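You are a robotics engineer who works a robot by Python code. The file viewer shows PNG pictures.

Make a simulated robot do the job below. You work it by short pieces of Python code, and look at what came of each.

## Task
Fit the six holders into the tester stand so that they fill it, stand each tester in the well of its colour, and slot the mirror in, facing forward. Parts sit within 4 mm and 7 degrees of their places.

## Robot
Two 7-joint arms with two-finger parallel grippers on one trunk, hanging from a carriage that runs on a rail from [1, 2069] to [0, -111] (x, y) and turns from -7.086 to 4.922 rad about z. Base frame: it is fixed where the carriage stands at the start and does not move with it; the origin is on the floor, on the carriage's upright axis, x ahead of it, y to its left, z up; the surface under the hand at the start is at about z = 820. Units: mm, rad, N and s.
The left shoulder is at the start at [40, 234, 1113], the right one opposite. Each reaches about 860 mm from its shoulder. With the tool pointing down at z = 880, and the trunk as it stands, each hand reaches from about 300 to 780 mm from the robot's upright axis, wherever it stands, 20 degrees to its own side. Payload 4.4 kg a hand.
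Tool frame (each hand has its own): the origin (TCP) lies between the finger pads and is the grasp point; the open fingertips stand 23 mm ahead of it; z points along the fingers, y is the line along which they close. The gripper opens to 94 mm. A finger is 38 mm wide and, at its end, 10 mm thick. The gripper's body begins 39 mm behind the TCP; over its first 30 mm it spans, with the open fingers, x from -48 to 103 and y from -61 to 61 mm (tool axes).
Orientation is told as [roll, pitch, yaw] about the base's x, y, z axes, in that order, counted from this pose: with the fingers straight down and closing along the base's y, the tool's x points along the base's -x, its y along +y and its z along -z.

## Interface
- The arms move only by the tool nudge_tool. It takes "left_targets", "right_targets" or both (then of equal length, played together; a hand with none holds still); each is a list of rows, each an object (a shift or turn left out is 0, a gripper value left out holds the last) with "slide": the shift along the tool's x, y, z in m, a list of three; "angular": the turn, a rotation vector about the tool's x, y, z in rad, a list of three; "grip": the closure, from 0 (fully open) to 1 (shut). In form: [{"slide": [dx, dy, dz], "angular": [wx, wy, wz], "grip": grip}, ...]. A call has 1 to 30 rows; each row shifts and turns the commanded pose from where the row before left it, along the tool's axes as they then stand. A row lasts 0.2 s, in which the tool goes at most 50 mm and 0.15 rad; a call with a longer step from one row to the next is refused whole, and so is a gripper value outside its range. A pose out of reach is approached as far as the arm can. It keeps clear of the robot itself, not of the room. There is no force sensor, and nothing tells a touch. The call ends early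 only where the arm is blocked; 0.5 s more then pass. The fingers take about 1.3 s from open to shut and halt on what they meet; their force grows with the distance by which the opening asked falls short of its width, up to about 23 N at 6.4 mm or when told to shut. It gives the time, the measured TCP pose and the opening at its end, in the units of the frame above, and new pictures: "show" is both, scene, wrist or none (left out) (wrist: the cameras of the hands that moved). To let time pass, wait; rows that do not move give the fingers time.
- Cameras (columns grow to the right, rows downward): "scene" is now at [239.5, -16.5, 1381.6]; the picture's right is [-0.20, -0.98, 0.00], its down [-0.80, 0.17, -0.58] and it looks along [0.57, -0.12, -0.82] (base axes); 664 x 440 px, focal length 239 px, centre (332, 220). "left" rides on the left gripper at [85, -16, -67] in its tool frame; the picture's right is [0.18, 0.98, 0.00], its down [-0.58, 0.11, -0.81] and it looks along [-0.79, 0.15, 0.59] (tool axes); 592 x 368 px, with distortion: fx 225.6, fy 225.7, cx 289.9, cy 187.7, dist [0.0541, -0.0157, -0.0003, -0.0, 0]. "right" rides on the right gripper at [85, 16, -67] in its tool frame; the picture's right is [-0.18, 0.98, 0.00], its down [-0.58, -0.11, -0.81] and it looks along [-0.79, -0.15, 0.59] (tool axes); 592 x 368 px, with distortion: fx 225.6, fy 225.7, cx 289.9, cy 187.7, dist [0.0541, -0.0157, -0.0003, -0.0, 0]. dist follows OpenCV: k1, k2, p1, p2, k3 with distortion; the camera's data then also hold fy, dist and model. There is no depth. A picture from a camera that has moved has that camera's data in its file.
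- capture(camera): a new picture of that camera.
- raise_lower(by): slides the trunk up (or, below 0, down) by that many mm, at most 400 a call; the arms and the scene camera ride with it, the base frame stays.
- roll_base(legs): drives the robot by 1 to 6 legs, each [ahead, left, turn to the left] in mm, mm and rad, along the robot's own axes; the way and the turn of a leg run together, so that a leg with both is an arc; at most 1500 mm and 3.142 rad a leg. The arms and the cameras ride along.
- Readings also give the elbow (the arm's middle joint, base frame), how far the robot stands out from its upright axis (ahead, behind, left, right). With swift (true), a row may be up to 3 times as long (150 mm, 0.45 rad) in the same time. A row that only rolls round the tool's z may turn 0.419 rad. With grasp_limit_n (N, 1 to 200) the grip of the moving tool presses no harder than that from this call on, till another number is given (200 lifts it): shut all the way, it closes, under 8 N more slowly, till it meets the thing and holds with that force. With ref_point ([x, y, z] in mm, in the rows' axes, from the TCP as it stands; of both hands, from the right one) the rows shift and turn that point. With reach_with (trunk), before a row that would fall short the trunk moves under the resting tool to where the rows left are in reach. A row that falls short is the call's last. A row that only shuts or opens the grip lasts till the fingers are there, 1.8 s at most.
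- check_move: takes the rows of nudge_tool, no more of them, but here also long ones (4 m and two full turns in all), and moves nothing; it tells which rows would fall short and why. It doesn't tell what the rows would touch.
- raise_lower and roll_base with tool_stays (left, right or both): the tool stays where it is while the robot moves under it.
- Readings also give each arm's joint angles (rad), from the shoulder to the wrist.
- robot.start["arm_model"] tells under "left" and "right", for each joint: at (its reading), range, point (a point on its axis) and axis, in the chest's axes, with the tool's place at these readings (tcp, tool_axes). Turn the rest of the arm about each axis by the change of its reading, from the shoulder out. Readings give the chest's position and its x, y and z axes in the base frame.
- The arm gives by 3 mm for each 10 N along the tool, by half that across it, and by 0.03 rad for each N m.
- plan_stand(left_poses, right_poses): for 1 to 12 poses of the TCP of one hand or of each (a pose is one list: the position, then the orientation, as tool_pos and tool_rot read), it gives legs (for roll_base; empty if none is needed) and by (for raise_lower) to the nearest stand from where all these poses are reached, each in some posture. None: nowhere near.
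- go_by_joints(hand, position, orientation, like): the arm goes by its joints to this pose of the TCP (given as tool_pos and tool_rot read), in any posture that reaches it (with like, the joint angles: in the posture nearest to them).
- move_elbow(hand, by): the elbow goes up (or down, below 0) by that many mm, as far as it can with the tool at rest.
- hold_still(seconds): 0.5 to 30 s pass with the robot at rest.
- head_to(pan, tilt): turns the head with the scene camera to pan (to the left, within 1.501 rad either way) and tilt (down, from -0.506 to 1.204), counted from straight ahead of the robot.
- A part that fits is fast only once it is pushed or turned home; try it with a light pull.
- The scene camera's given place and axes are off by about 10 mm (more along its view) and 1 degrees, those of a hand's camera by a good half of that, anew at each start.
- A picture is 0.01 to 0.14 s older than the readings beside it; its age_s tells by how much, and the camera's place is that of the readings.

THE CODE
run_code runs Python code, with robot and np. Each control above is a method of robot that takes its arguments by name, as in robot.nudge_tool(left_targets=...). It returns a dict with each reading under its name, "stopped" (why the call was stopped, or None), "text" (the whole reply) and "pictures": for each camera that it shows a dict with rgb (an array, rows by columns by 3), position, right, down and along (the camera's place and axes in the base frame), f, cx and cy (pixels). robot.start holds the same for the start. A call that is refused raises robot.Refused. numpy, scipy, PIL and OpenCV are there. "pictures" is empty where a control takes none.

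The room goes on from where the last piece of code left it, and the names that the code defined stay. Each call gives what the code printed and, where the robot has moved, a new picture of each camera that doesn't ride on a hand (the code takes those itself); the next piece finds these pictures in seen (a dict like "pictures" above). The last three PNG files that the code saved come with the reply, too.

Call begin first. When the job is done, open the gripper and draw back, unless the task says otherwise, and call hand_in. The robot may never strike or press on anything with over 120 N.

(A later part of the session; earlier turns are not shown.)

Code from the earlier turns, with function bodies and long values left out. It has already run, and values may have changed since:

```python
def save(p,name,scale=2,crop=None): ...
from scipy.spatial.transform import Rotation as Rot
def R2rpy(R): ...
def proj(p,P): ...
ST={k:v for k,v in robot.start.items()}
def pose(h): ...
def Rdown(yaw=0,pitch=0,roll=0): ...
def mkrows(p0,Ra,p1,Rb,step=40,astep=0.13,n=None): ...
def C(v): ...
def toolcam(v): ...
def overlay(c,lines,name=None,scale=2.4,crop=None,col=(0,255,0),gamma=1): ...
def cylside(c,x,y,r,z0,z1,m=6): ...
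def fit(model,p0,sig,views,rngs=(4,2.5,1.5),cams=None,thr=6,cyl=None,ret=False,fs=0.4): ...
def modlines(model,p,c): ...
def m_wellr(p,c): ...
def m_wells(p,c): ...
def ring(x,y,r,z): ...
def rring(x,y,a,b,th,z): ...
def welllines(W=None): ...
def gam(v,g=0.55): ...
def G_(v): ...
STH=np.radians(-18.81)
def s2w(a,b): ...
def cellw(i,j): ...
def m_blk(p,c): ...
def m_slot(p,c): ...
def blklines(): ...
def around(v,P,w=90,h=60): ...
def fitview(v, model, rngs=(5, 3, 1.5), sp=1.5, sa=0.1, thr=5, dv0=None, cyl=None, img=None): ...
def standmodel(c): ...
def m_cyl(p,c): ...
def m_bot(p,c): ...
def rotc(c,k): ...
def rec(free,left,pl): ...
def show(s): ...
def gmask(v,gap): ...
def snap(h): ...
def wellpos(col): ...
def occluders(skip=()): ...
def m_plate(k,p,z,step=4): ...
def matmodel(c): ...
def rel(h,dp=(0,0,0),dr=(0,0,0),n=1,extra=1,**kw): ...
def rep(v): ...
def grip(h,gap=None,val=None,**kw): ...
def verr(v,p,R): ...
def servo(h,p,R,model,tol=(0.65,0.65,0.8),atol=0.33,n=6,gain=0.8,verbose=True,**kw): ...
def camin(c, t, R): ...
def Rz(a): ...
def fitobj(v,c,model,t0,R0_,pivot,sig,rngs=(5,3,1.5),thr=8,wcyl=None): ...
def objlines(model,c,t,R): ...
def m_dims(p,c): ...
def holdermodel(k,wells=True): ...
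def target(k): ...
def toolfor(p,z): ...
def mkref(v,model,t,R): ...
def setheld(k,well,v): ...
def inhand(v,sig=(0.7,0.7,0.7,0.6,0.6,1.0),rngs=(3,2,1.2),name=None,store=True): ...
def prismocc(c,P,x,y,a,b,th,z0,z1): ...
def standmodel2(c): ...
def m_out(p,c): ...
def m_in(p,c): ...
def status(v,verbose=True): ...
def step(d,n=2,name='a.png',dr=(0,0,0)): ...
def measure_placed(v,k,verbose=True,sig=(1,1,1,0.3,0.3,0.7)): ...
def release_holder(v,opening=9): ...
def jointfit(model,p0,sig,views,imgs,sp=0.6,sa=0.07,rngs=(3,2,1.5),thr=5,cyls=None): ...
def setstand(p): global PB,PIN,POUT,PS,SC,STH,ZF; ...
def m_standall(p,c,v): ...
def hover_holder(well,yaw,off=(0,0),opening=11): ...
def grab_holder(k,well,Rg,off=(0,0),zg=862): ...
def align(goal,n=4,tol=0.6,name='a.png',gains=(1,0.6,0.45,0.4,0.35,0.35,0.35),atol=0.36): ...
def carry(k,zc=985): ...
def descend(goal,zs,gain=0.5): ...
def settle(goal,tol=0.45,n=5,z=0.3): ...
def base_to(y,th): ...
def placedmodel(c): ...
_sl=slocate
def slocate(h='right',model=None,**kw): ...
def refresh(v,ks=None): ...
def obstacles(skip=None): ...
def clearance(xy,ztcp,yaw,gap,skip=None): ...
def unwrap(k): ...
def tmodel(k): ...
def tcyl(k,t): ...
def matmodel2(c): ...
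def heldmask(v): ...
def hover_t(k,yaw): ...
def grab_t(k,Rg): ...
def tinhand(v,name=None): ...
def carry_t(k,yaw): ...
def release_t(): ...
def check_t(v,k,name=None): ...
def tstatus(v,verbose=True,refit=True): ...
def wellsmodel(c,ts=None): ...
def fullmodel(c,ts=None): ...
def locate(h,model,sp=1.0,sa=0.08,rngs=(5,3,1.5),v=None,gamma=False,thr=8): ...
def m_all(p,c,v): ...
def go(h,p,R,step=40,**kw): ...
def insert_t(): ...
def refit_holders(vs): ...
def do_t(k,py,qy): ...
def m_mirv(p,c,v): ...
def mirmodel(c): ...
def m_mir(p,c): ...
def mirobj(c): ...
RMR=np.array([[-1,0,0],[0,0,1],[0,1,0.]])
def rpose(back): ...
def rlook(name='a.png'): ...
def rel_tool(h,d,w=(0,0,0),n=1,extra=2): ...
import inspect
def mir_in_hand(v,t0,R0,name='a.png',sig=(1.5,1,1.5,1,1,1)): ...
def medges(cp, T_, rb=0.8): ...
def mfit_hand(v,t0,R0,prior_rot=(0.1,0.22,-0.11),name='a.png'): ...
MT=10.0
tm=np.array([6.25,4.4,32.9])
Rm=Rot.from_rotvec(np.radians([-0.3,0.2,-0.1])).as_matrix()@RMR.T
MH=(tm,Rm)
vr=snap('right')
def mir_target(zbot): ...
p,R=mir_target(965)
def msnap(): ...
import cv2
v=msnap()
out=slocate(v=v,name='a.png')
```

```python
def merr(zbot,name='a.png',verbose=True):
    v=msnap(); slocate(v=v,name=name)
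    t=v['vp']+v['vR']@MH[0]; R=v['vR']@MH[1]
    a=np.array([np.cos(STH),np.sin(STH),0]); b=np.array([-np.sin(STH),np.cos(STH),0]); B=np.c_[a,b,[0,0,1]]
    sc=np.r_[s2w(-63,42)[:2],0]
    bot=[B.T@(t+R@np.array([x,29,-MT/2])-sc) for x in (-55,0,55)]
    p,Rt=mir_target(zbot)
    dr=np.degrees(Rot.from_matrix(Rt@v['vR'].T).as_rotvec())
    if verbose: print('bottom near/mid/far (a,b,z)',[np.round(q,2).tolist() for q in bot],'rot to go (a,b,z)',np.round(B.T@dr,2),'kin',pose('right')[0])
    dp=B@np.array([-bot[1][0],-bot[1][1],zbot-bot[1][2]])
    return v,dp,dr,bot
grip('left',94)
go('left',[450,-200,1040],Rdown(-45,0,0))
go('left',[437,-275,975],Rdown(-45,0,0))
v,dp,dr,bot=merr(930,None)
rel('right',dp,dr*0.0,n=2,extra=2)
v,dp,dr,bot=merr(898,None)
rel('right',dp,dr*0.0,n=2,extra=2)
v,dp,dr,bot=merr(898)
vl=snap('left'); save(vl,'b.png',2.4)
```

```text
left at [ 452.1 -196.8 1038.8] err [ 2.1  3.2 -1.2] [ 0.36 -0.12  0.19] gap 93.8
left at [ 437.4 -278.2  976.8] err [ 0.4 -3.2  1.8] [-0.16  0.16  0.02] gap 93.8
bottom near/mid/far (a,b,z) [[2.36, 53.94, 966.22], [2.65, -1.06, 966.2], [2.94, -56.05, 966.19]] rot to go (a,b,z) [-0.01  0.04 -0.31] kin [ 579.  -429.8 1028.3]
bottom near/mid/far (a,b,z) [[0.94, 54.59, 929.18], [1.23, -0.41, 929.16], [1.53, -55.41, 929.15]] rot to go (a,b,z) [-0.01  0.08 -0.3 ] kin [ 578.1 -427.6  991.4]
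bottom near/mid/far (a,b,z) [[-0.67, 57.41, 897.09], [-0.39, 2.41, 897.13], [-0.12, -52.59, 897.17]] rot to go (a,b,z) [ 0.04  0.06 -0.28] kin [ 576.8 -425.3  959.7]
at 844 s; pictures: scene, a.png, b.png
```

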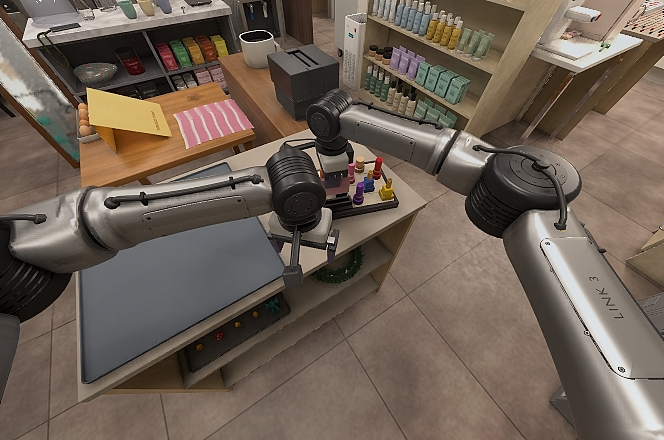

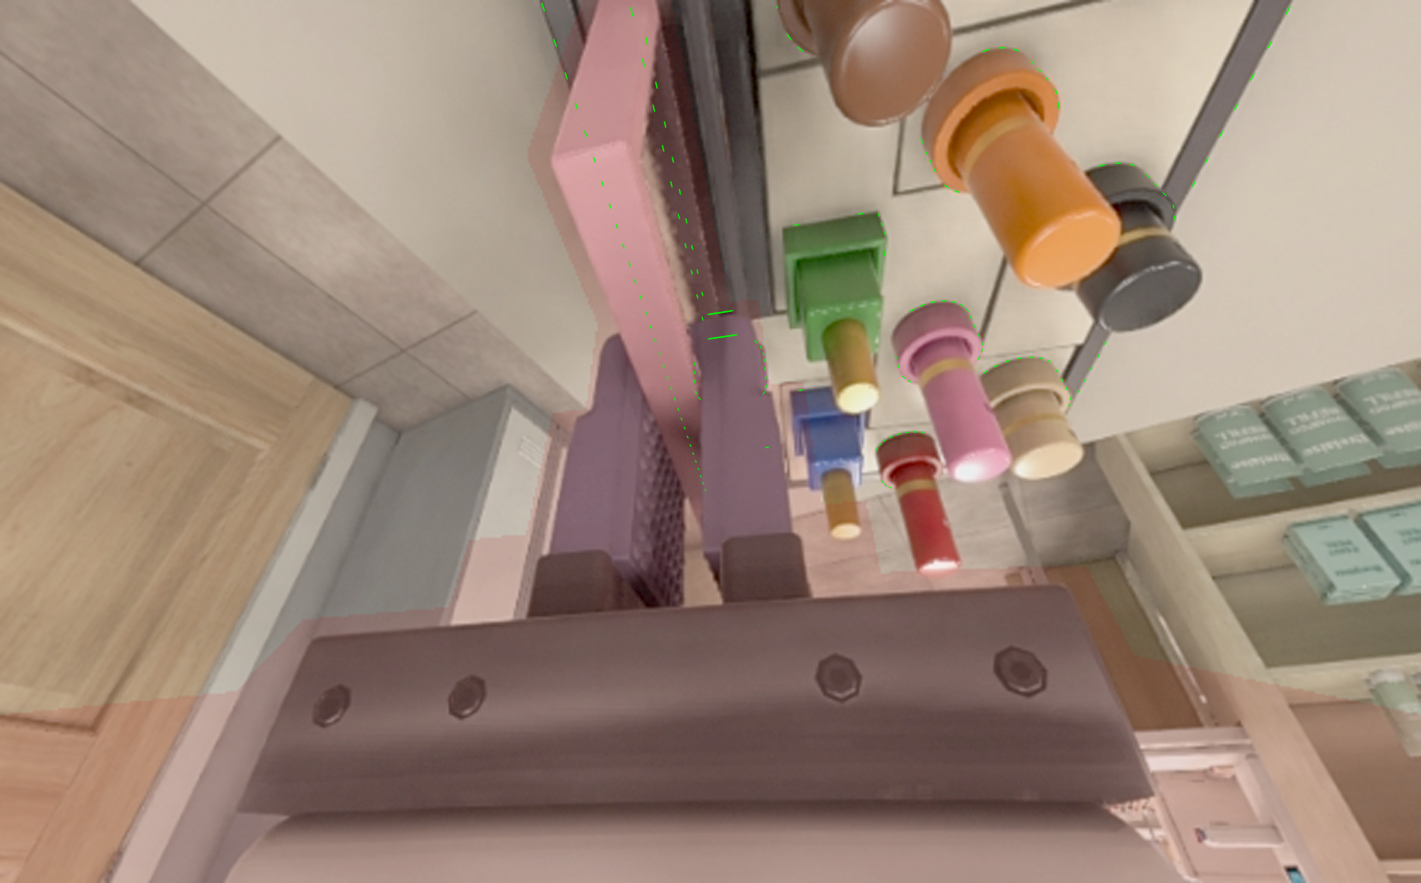

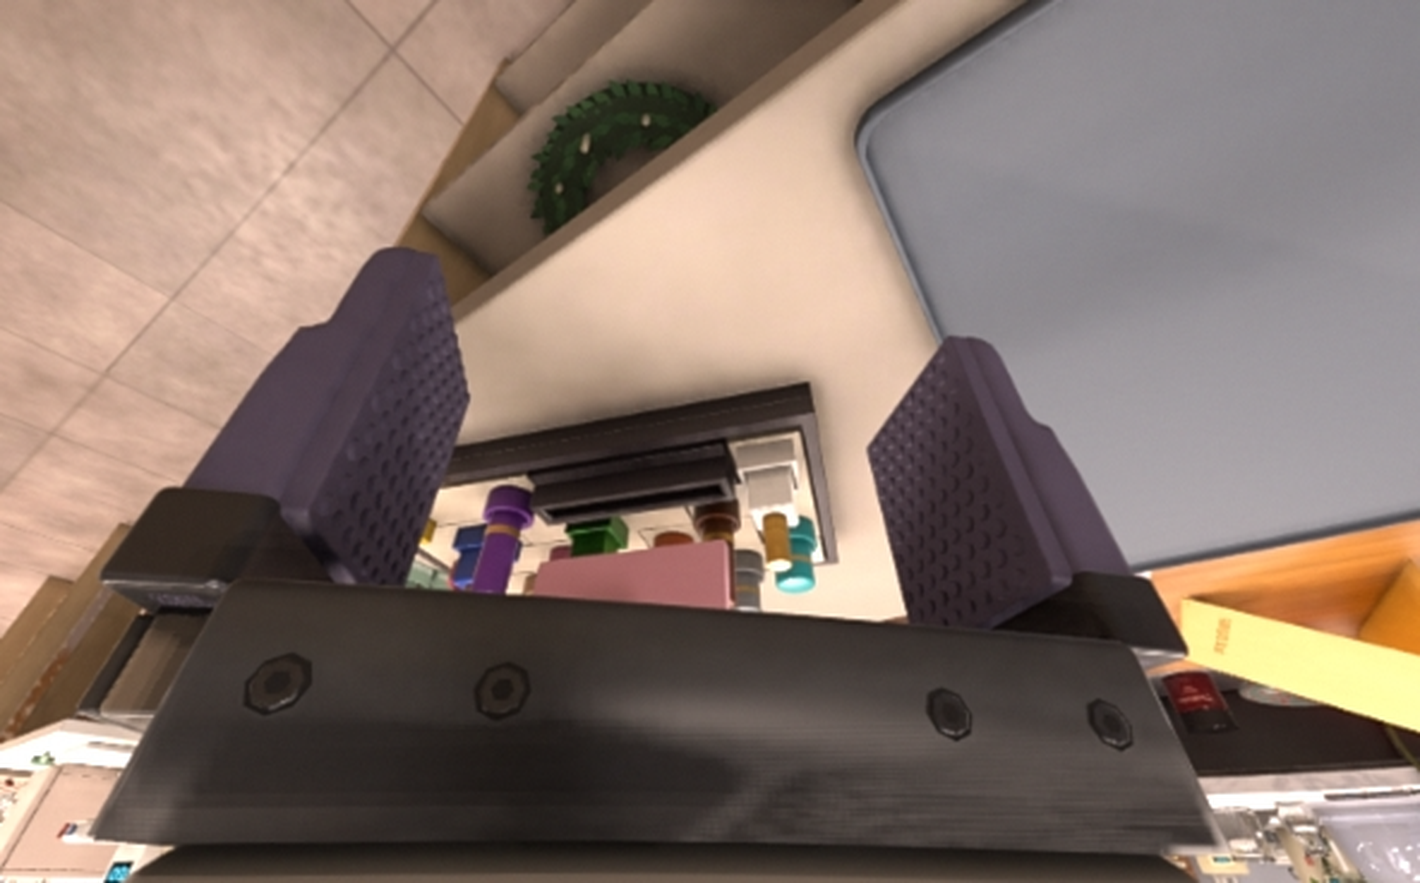

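```python
pl,Rl=pose('left')
go('left',pl+[8,-8,12],Rl@Rot.from_rotvec(np.radians([0,-12,0])).as_matrix())
v,dp,dr,bot=merr(882,None)
rel('right',dp,dr*0.0,n=2,extra=2)
v,dp,dr,bot=merr(872,None)
rel('right',dp*[0.6,0.6,1],dr*0.0,n=2,extra=2)
v,dp,dr,bot=merr(872)
def lcheck(vr_,name='b.png'):
    vl=snap('left')
    t0=vr_['vp']+vr_['vR']@MH[0]; R0=vr_['vR']@MH[1]
    # mask the mirror for the stand fit
    c=C(vl); P=np.array([[x,y,z] for x in (-57,57) for y in (-90,30) for z in (2,-12)])@R0.T+t0
    m=np.zeros(vl['rgb'].shape[:2],np.uint8); cv2.fillConvexPoly(m,cv2.convexHull(np.round(proj(c,P)).astype(np.int32)),1)
    m0=vl['mask'].copy(); vl['mask']=(m0>0)|(m>0)
    slocate('left',v=vl,name=None)
    vl['mask']=m0
    c=C(vl)
    overlay(c,modlines(fullmodel,c)+objlines(mirobj,c,t0,R0) if False else objlines(mirobj,c,t0,R0),name,scale=7,crop=(190,110,370,250))
    return vl,t0,R0
vl,t0,R0=lcheck(v)
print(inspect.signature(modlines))
```

```text
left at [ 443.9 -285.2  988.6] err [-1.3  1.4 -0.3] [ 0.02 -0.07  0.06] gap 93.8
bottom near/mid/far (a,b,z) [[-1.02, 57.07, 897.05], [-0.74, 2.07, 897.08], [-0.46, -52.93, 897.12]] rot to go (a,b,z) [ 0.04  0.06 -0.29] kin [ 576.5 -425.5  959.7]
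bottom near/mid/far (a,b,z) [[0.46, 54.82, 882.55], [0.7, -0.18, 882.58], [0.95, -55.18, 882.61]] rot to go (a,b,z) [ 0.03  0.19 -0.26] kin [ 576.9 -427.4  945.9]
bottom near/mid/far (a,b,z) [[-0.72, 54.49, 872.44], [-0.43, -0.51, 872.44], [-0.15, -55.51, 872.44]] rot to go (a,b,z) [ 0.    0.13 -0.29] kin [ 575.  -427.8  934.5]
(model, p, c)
at 847 s; pictures: scene, a.png, b.png
```

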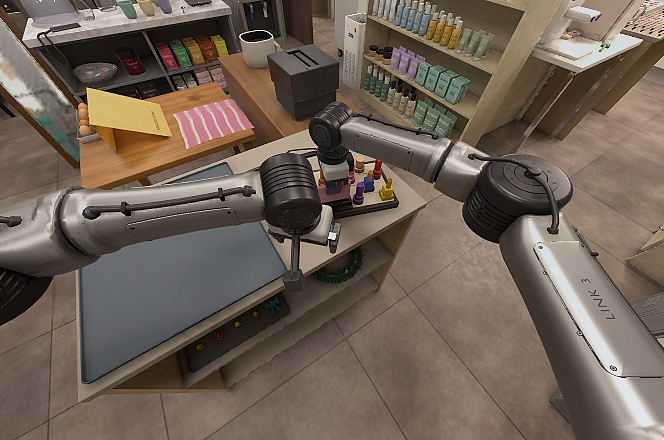

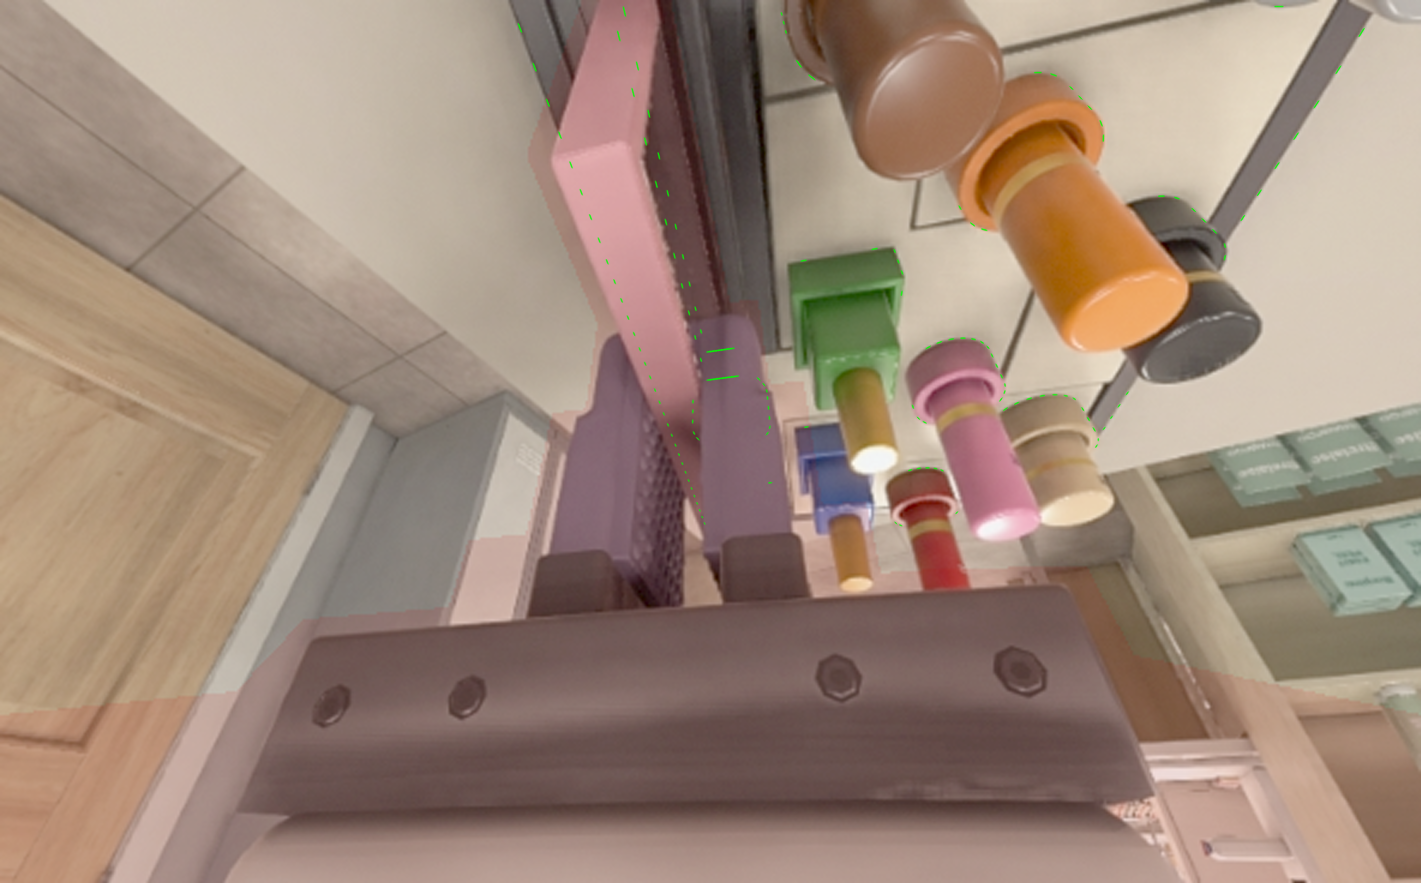

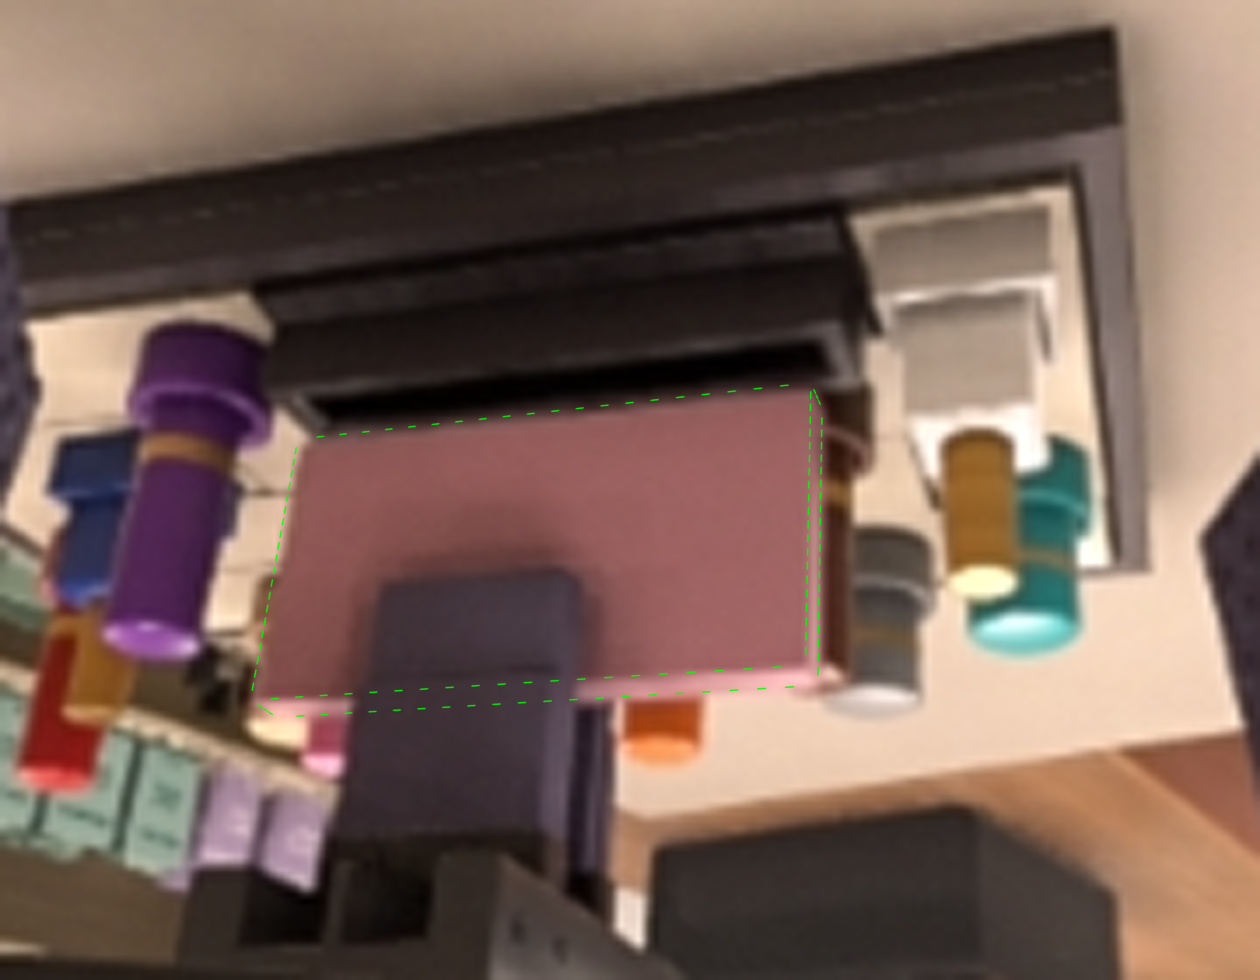

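```python
Bs=np.c_[[np.cos(STH),np.sin(STH),0],[-np.sin(STH),np.cos(STH),0],[0,0,1]]; sc0=np.r_[s2w(-63,42)[:2],0]
def lfit(v,name='b.png'):
    vl,t0,R0=lcheck(v,None); c=C(vl)
    t,R,info=fitobj(vl,c,mirobj,t0,R0,np.zeros(3),(1.5,1,0.4,0.3,0.3,0.5))
    print('left: bottom',[np.round(Bs.T@(t+R@np.array([x,29,-MT/2])-sc0),2).tolist() for x in (-55,0,55)],info['n'],info.get('med'))
    slot=np.array([[a,b,863.1] for a,b in [(-6,-56),(6,-56),(6,56),(-6,56),(-6,-56)]])@Bs.T+sc0
    im=overlay(c,objlines(mirobj,c,t,R)+[slot],name,scale=8,crop=(205,125,345,235),gamma=0.6)
    return vl
vl=lfit(v,None)
rel('right',Bs@np.array([0.2,0.25,-6.5]),dr*0.0,n=2,extra=2)
v,dp,dr,bot=merr(865.5)
vl=lfit(v)
```

```text
left: bottom [[-0.58, 55.25, 873.13], [-0.37, 0.25, 872.95], [-0.16, -54.75, 872.77]] 97 0.19
bottom near/mid/far (a,b,z) [[4.89, 53.07, 873.44], [5.17, -1.94, 873.42], [5.45, -56.94, 873.39]] rot to go (a,b,z) [-0.02  0.12 -0.29] kin [ 580.7 -430.4  935.7]
left: bottom [[5.53, 53.61, 873.91], [5.81, -1.4, 873.97], [6.08, -56.4, 874.04]] 90 0.18
at 848 s; pictures: scene, a.png, b.png
```

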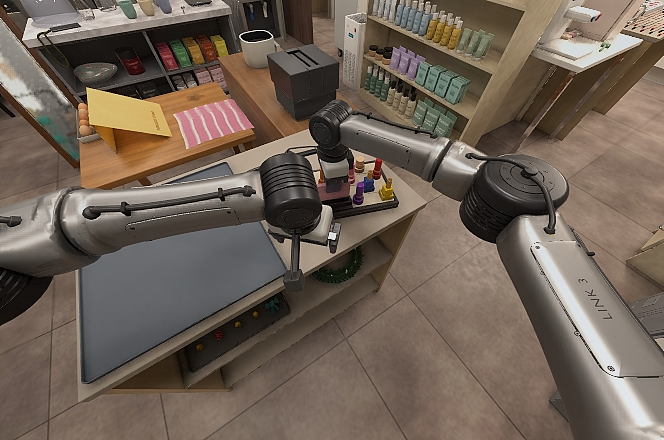

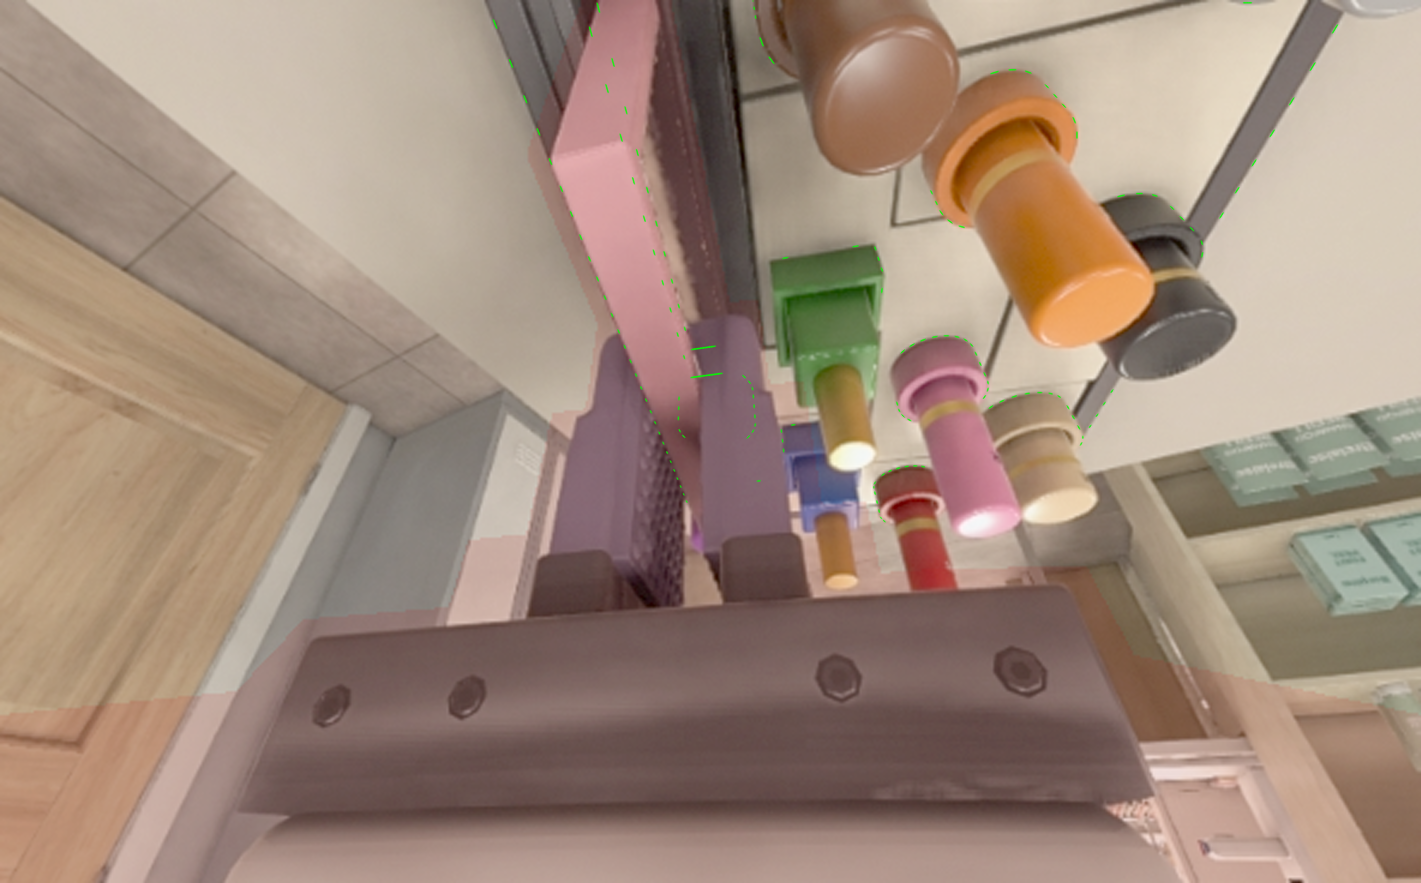

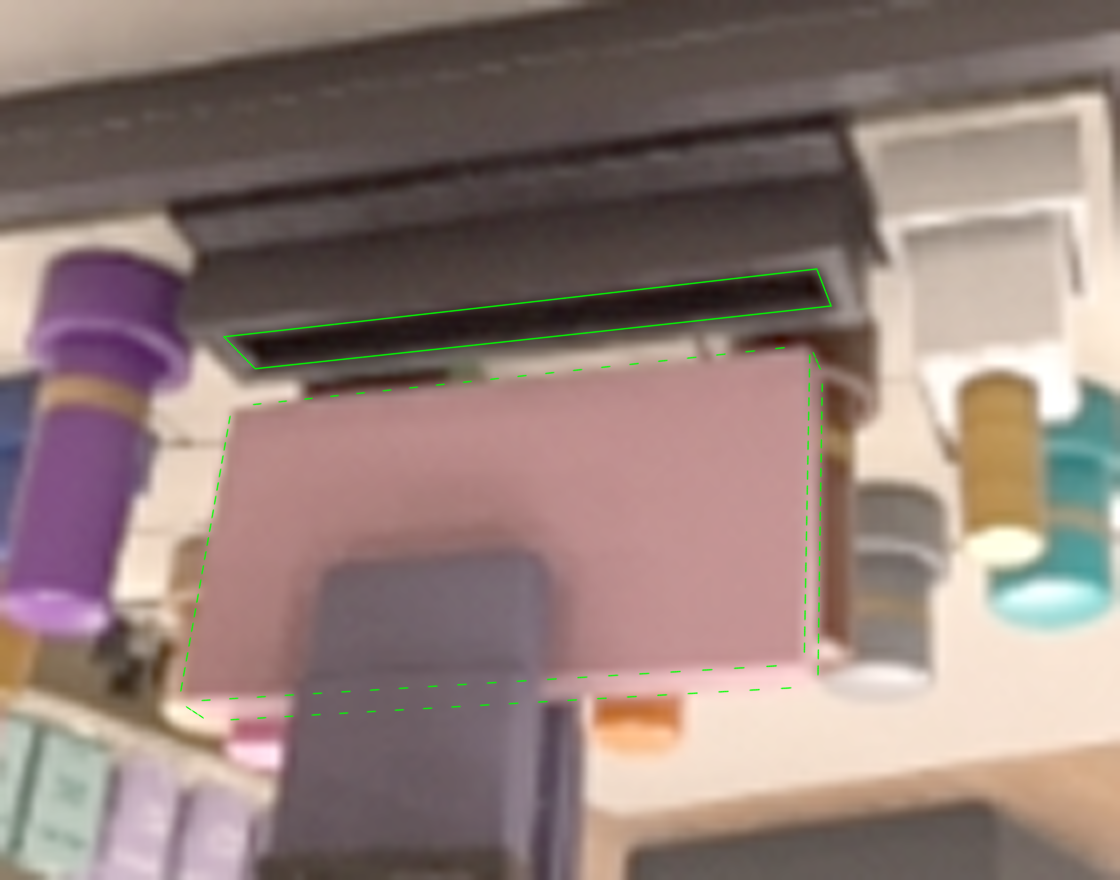

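```python
print(ST['text']); print(ST['stopped'])
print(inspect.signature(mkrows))
r=robot.check_move(right_targets=[{'slide':[0,0,0.006]},{'slide':[0,0,0.02]}]); print(r['text'])
```

```text
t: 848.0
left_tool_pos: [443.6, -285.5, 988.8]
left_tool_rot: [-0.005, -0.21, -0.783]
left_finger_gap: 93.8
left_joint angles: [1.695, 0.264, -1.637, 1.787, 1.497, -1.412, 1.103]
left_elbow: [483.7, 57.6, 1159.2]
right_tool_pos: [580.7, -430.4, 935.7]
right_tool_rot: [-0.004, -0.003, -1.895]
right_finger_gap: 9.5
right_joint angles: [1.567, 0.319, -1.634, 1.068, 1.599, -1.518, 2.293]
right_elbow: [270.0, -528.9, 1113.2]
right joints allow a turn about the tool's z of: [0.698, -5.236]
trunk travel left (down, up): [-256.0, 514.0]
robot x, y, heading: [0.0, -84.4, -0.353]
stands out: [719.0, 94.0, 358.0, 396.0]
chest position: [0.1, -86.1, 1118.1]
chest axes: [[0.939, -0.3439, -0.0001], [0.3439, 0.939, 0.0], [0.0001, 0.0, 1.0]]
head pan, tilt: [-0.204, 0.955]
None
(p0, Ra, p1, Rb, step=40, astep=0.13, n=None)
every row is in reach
at 848 s; pictures: scene
```

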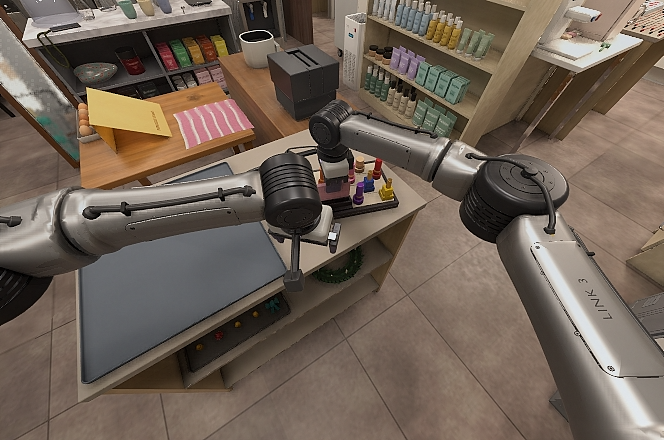

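```python
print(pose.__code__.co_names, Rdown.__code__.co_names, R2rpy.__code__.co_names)
print(np.round(R0,3))
import types
allnames={}
for n,f in list(globals().items()):
    if isinstance(f,types.FunctionType):
        def names(co):
            s=set(co.co_names)
            for k in co.co_consts:
                if isinstance(k,types.CodeType): s|=names(k)
            return s
        for q in names(f.__code__): allnames.setdefault(q,[]).append(n)
for q in ['R0','t0','t','R','c','m','mm','M','e','f','r','v','vl','vr','p','dp','dr','bot','out','tm','Rm','T_','pr','Rr','tw','Rw','t2','R2','info','pl','Rl','Bs','sc0','MH','MT','YAWM']:
    print(q,allnames.get(q))
```

```text
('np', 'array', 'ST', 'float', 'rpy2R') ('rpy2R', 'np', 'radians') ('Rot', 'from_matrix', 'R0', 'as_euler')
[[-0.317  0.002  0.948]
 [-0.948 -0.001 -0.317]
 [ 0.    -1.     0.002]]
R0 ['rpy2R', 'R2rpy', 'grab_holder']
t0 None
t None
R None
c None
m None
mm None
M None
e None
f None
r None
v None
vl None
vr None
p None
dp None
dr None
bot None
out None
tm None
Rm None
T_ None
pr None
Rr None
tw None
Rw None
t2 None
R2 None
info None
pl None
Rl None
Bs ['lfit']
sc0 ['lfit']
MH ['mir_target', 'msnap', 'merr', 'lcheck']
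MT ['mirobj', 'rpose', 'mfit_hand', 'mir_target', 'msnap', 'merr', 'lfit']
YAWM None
at 848 s; pictures: none, as the robot has not moved
```

```python
R0=np.diag([-1.,1.,-1.])
print([(q,allnames.get(q)) for q in ['n','q','names','types','inspect']])
print(pose('right')); print(pose('left'))
v,dp,dr,bot=merr(871,None)
print(dp)
assert np.linalg.norm(dp)<8
rel('right',dp,dr*0.0,n=2,extra=2)
v,dp,dr,bot=merr(866)
vl=lfit(v)
```

```text
[('n', None), ('q', None), ('names', None), ('types', None), ('inspect', None)]
(array([ 580.7, -430.4,  935.7]), array([[ 0.319,  0.948, -0.005],
       [ 0.948, -0.319, -0.002],
       [-0.003, -0.004, -1.   ]]))
(array([ 443.6, -285.5,  988.8]), array([[-0.693,  0.706,  0.144],
       [ 0.69 ,  0.708, -0.151],
       [-0.208, -0.005, -0.978]]))
bottom near/mid/far (a,b,z) [[4.9, 53.06, 873.43], [5.17, -1.94, 873.41], [5.45, -56.94, 873.39]] rot to go (a,b,z) [-0.02  0.12 -0.29] kin [ 580.7 -430.4  935.7]
[-4.273  3.503 -2.409]
bottom near/mid/far (a,b,z) [[0.5, 55.4, 871.45], [0.78, 0.4, 871.45], [1.05, -54.59, 871.45]] rot to go (a,b,z) [-0.    0.09 -0.29] kin [ 577.7 -427.9  933.9]
left: bottom [[0.6, 56.04, 871.93], [0.91, 1.04, 871.72], [1.21, -53.95, 871.52]] 96 0.18
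at 849 s; pictures: scene, a.png, b.png
```

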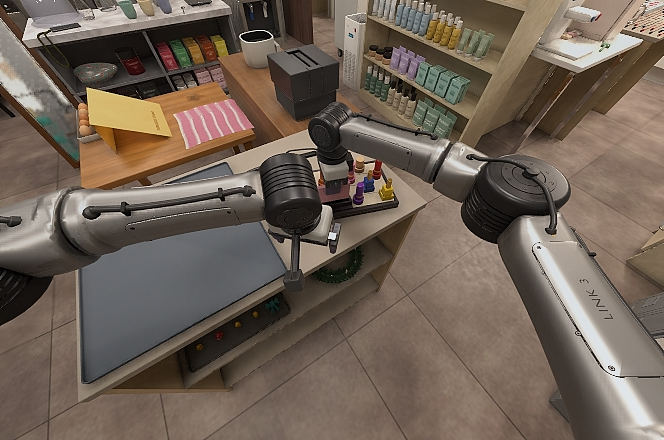

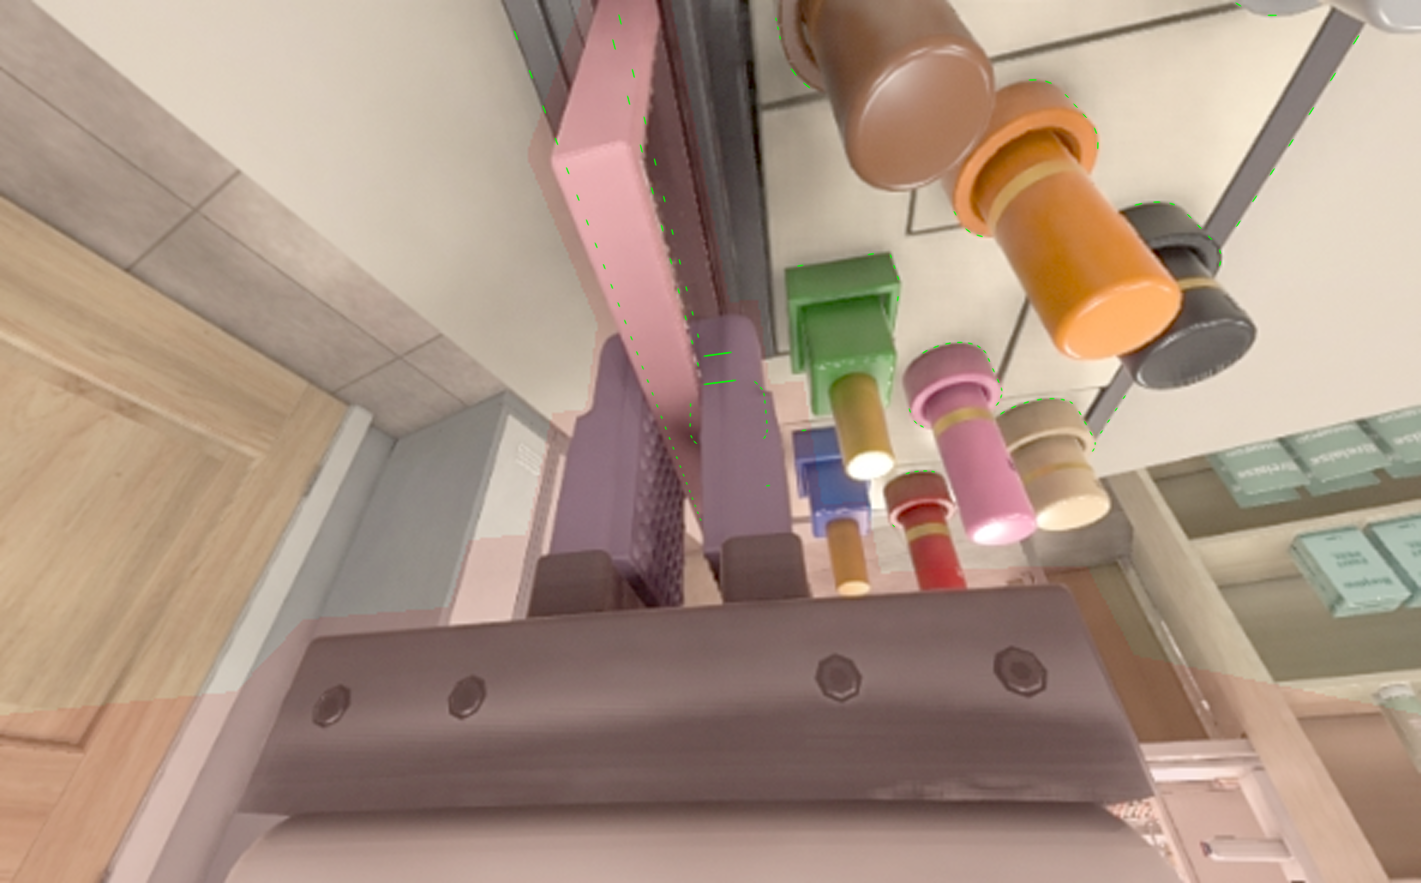

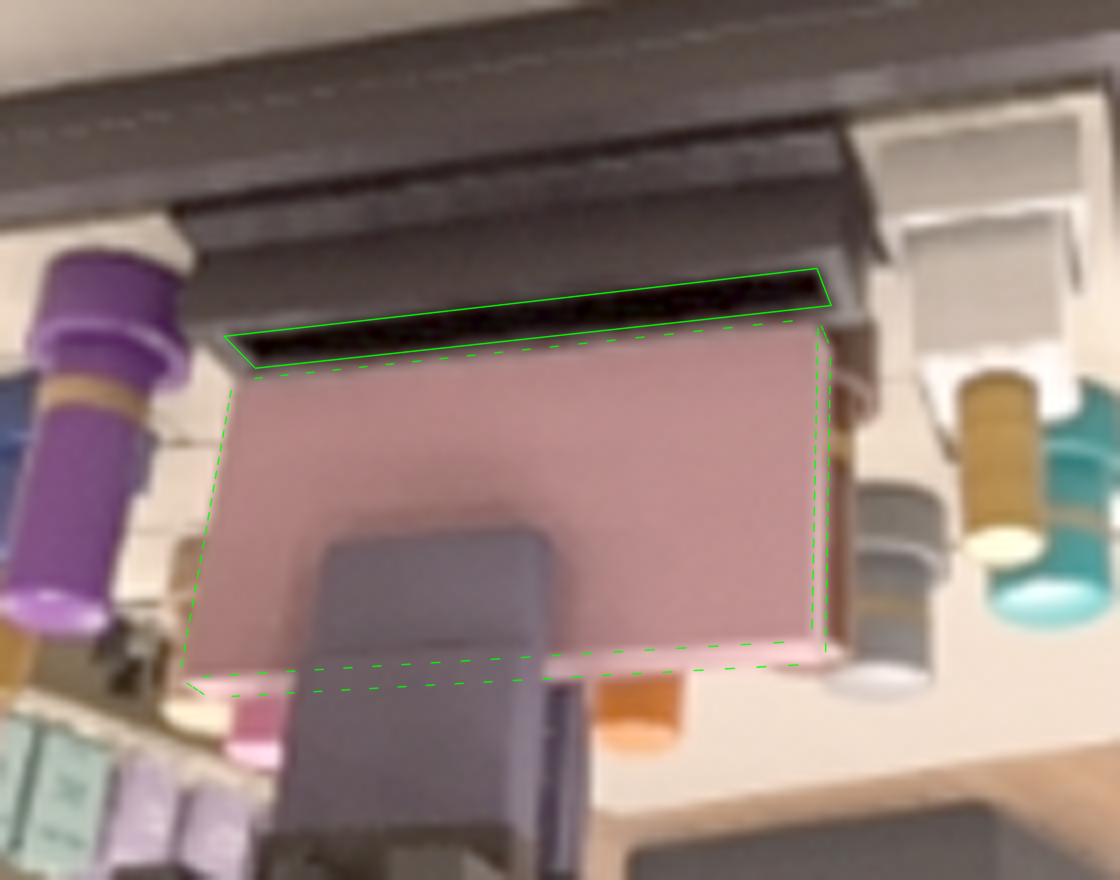

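```python
def mstate(name=None):
    v,dp,dr,bot=merr(866,name,verbose=False)
    e=np.array(bot[1])+[0.05,0.35,0.15]
    print('a,b,z',np.round(e,2),'ends a',round(bot[0][0],2),round(bot[2][0],2),'kin',pose('right')[0],'gap',v['gap'])
    return v,e
v,e=mstate()
for zt in (867.5,865.5):
    rel('right',Bs@np.array([-0.6*e[0],-0.6*e[1],zt-e[2]]),n=2,extra=2)
    v,e=mstate()
vl=lfit(v)
```

```text
a,b,z [  0.82   0.76 871.61] ends a 0.49 1.05 kin [ 577.7 -427.9  933.9] gap 9.5
a,b,z [ -0.36   1.22 867.84] ends a -0.7 -0.12 kin [ 575.8 -426.9  929.2] gap 9.5
a,b,z [ -0.85  -1.11 864.53] ends a -1.21 -0.59 kin [ 574.  -428.2  925.9] gap 9.5
left: bottom [[-0.44, 54.25, 864.96], [-0.31, -0.75, 865.0], [-0.17, -55.75, 865.04]] 102 0.14
at 851 s; pictures: scene, b.png
```

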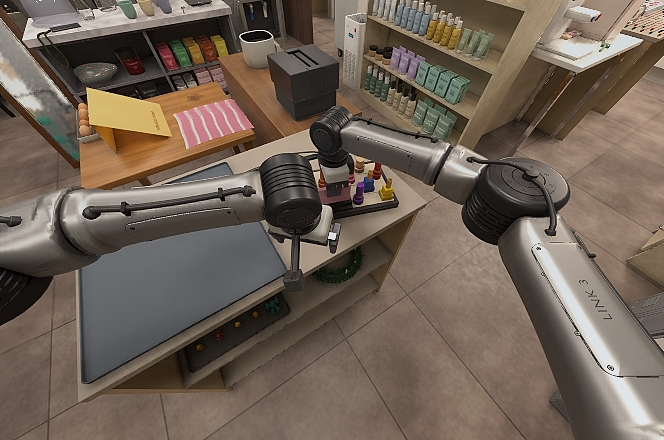

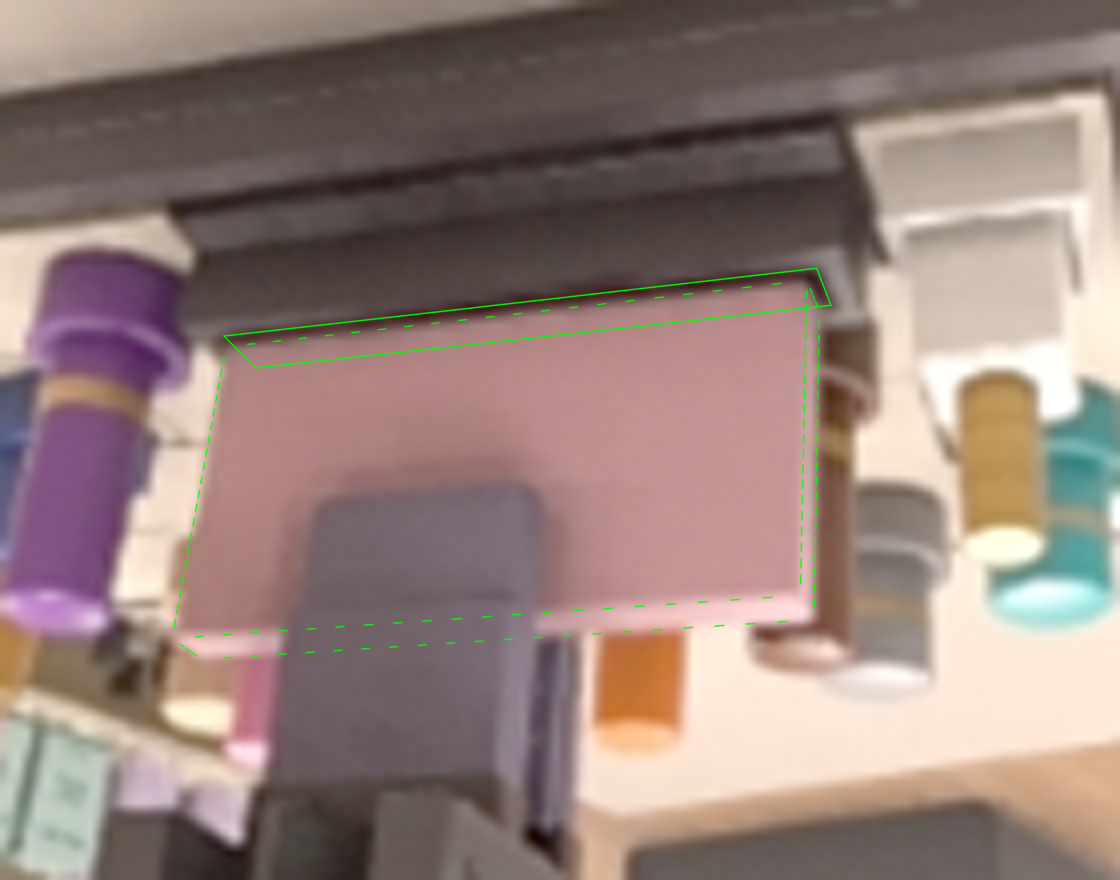

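```python
for i in range(5):
    if abs(e[0])<0.6 and abs(e[1])<0.6: break
    rel('right',Bs@np.array([-0.5*e[0],-0.5*e[1],0.3*(865-e[2])]),n=1,extra=2)
    v,e=mstate()
if abs(e[0])<0.6 and abs(e[1])<0.6:
    rel('right',Bs@np.array([-0.3*e[0],-0.3*e[1],-3.5]),n=3,extra=2)
    v,e=mstate()
mfit_hand(v,MH[0],MH[1],name='a.png')
vl=lfit(v)
```

```text
a,b,z [ -0.76   0.02 865.2 ] ends a -1.13 -0.5 kin [ 575.4 -425.7  927.2] gap 9.5
a,b,z [ -0.75  -0.04 865.21] ends a -1.11 -0.49 kin [ 575.4 -425.7  927.2] gap 9.5
a,b,z [  0.36   0.85 864.95] ends a 0.04 0.58 kin [ 576.6 -426.7  926.7] gap 9.5
a,b,z [  0.07  -0.16 864.49] ends a -0.24 0.28 kin [ 576.5 -426.9  927.1] gap 9.5
a,b,z [ -0.15   0.03 860.83] ends a -0.48 0.08 kin [ 575.6 -426.9  923.3] gap 9.5
x [ 6.33  4.3  32.65  0.05  0.02 -0.04 10.11] sd [0.55 0.33 1.27 0.25 0.29 0.13 0.22] [(25, -0.38), (25, -0.08), (4, -0.41), (8, 1.45), (5, 0.06), (0, None)]
left: bottom [[0.36, 55.38, 861.26], [0.52, 0.38, 861.23], [0.69, -54.62, 861.2]] 105 0.24
at 855 s; pictures: scene, a.png, b.png
```

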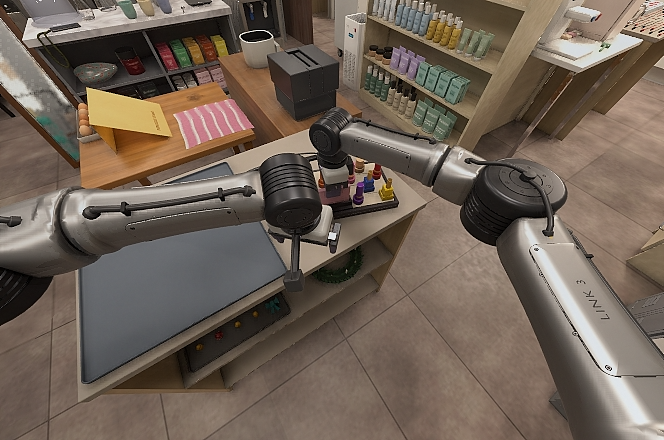

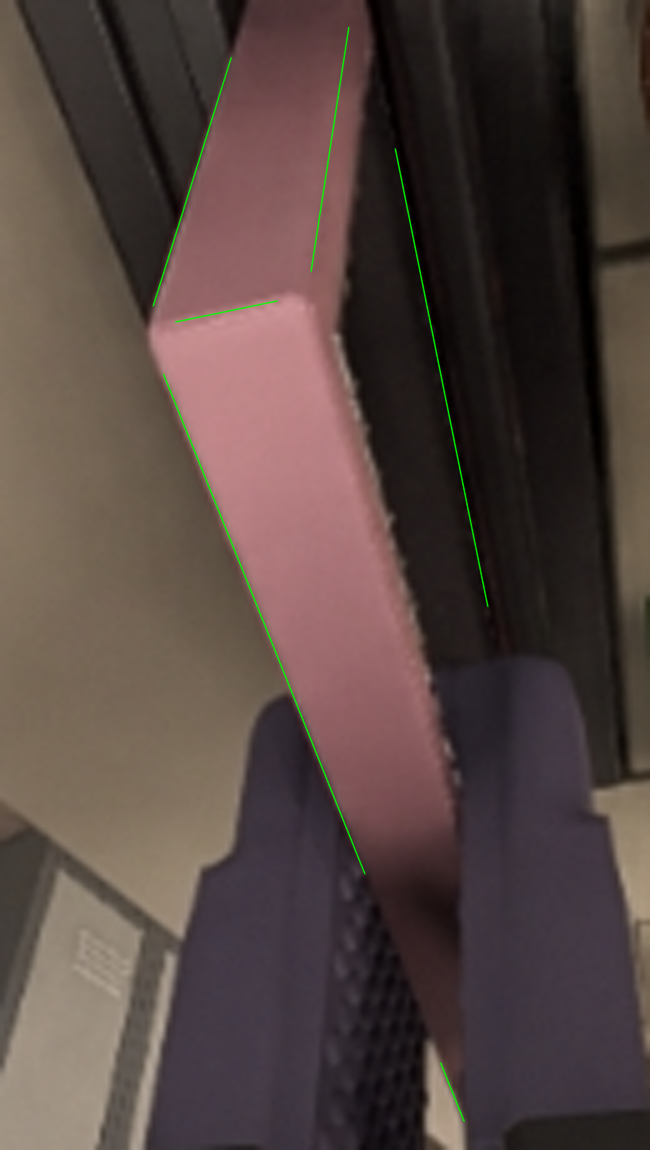

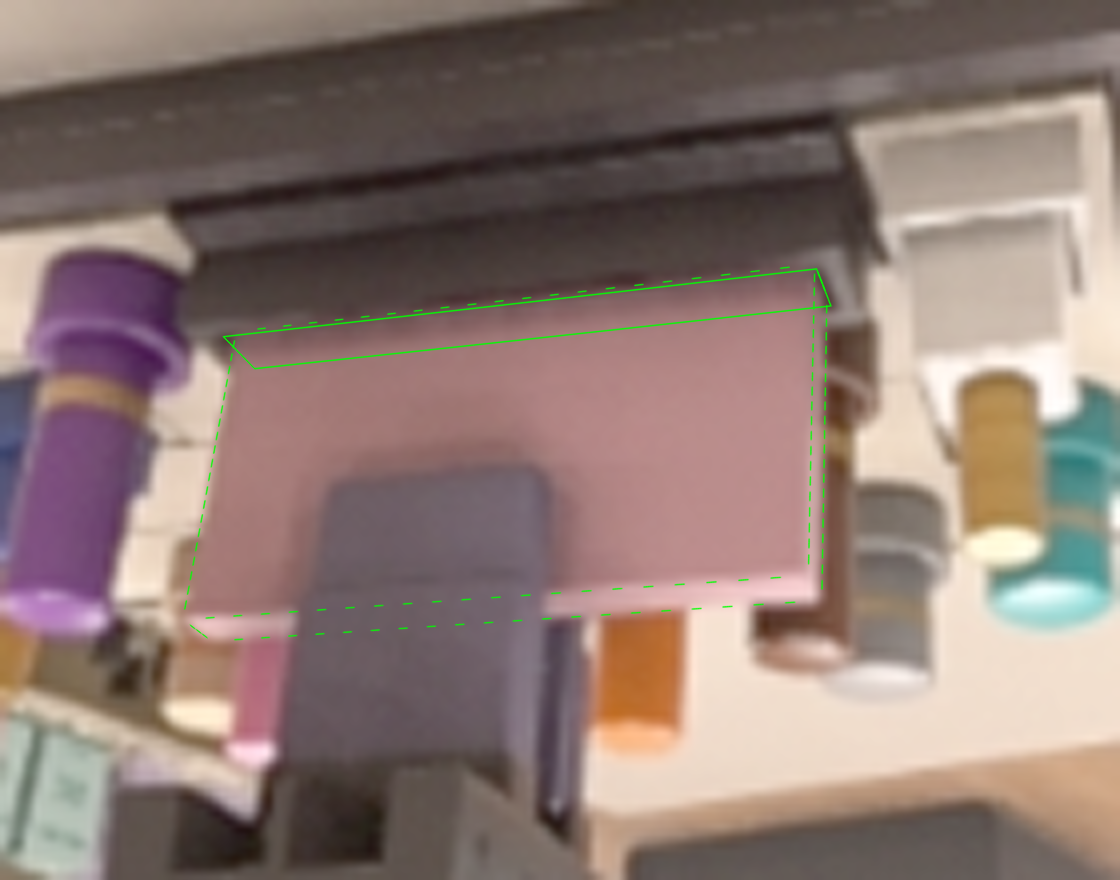

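```python
for zt in (857,853,849.5):
    z0=e[2]; want=zt-z0
    rel('right',Bs@np.array([-0.3*e[0],-0.3*e[1],want]),n=3,extra=2)
    v,e=mstate()
    if (e[2]-z0)-want>1.6: print('short'); break
mfit_hand(v,MH[0],MH[1],name='a.png')
vl=lfit(v)
```

```text
a,b,z [  0.66  -0.42 857.69] ends a 0.28 0.94 kin [ 576.6 -427.1  919.4] gap 9.5
a,b,z [  0.24  -0.39 851.71] ends a -0.09 0.47 kin [ 576.1 -427.5  913.4] gap 9.5
a,b,z [ -0.24  -0.25 849.66] ends a -0.6 0.03 kin [ 576.  -427.5  911.8] gap 9.5
x [ 6.27  4.58 32.56  0.01  0.06 -0.33 10.19] sd [0.56 0.35 1.31 0.25 0.29 0.16 0.25] [(25, -0.53), (25, -0.51), (2, 2.42), (8, 2.51), (5, 0.28), (0, None)]
left: bottom [[-0.5, 55.42, 850.19], [-0.08, 0.42, 850.05], [0.33, -54.58, 849.92]] 71 0.14
at 858 s; pictures: scene, a.png, b.png
```

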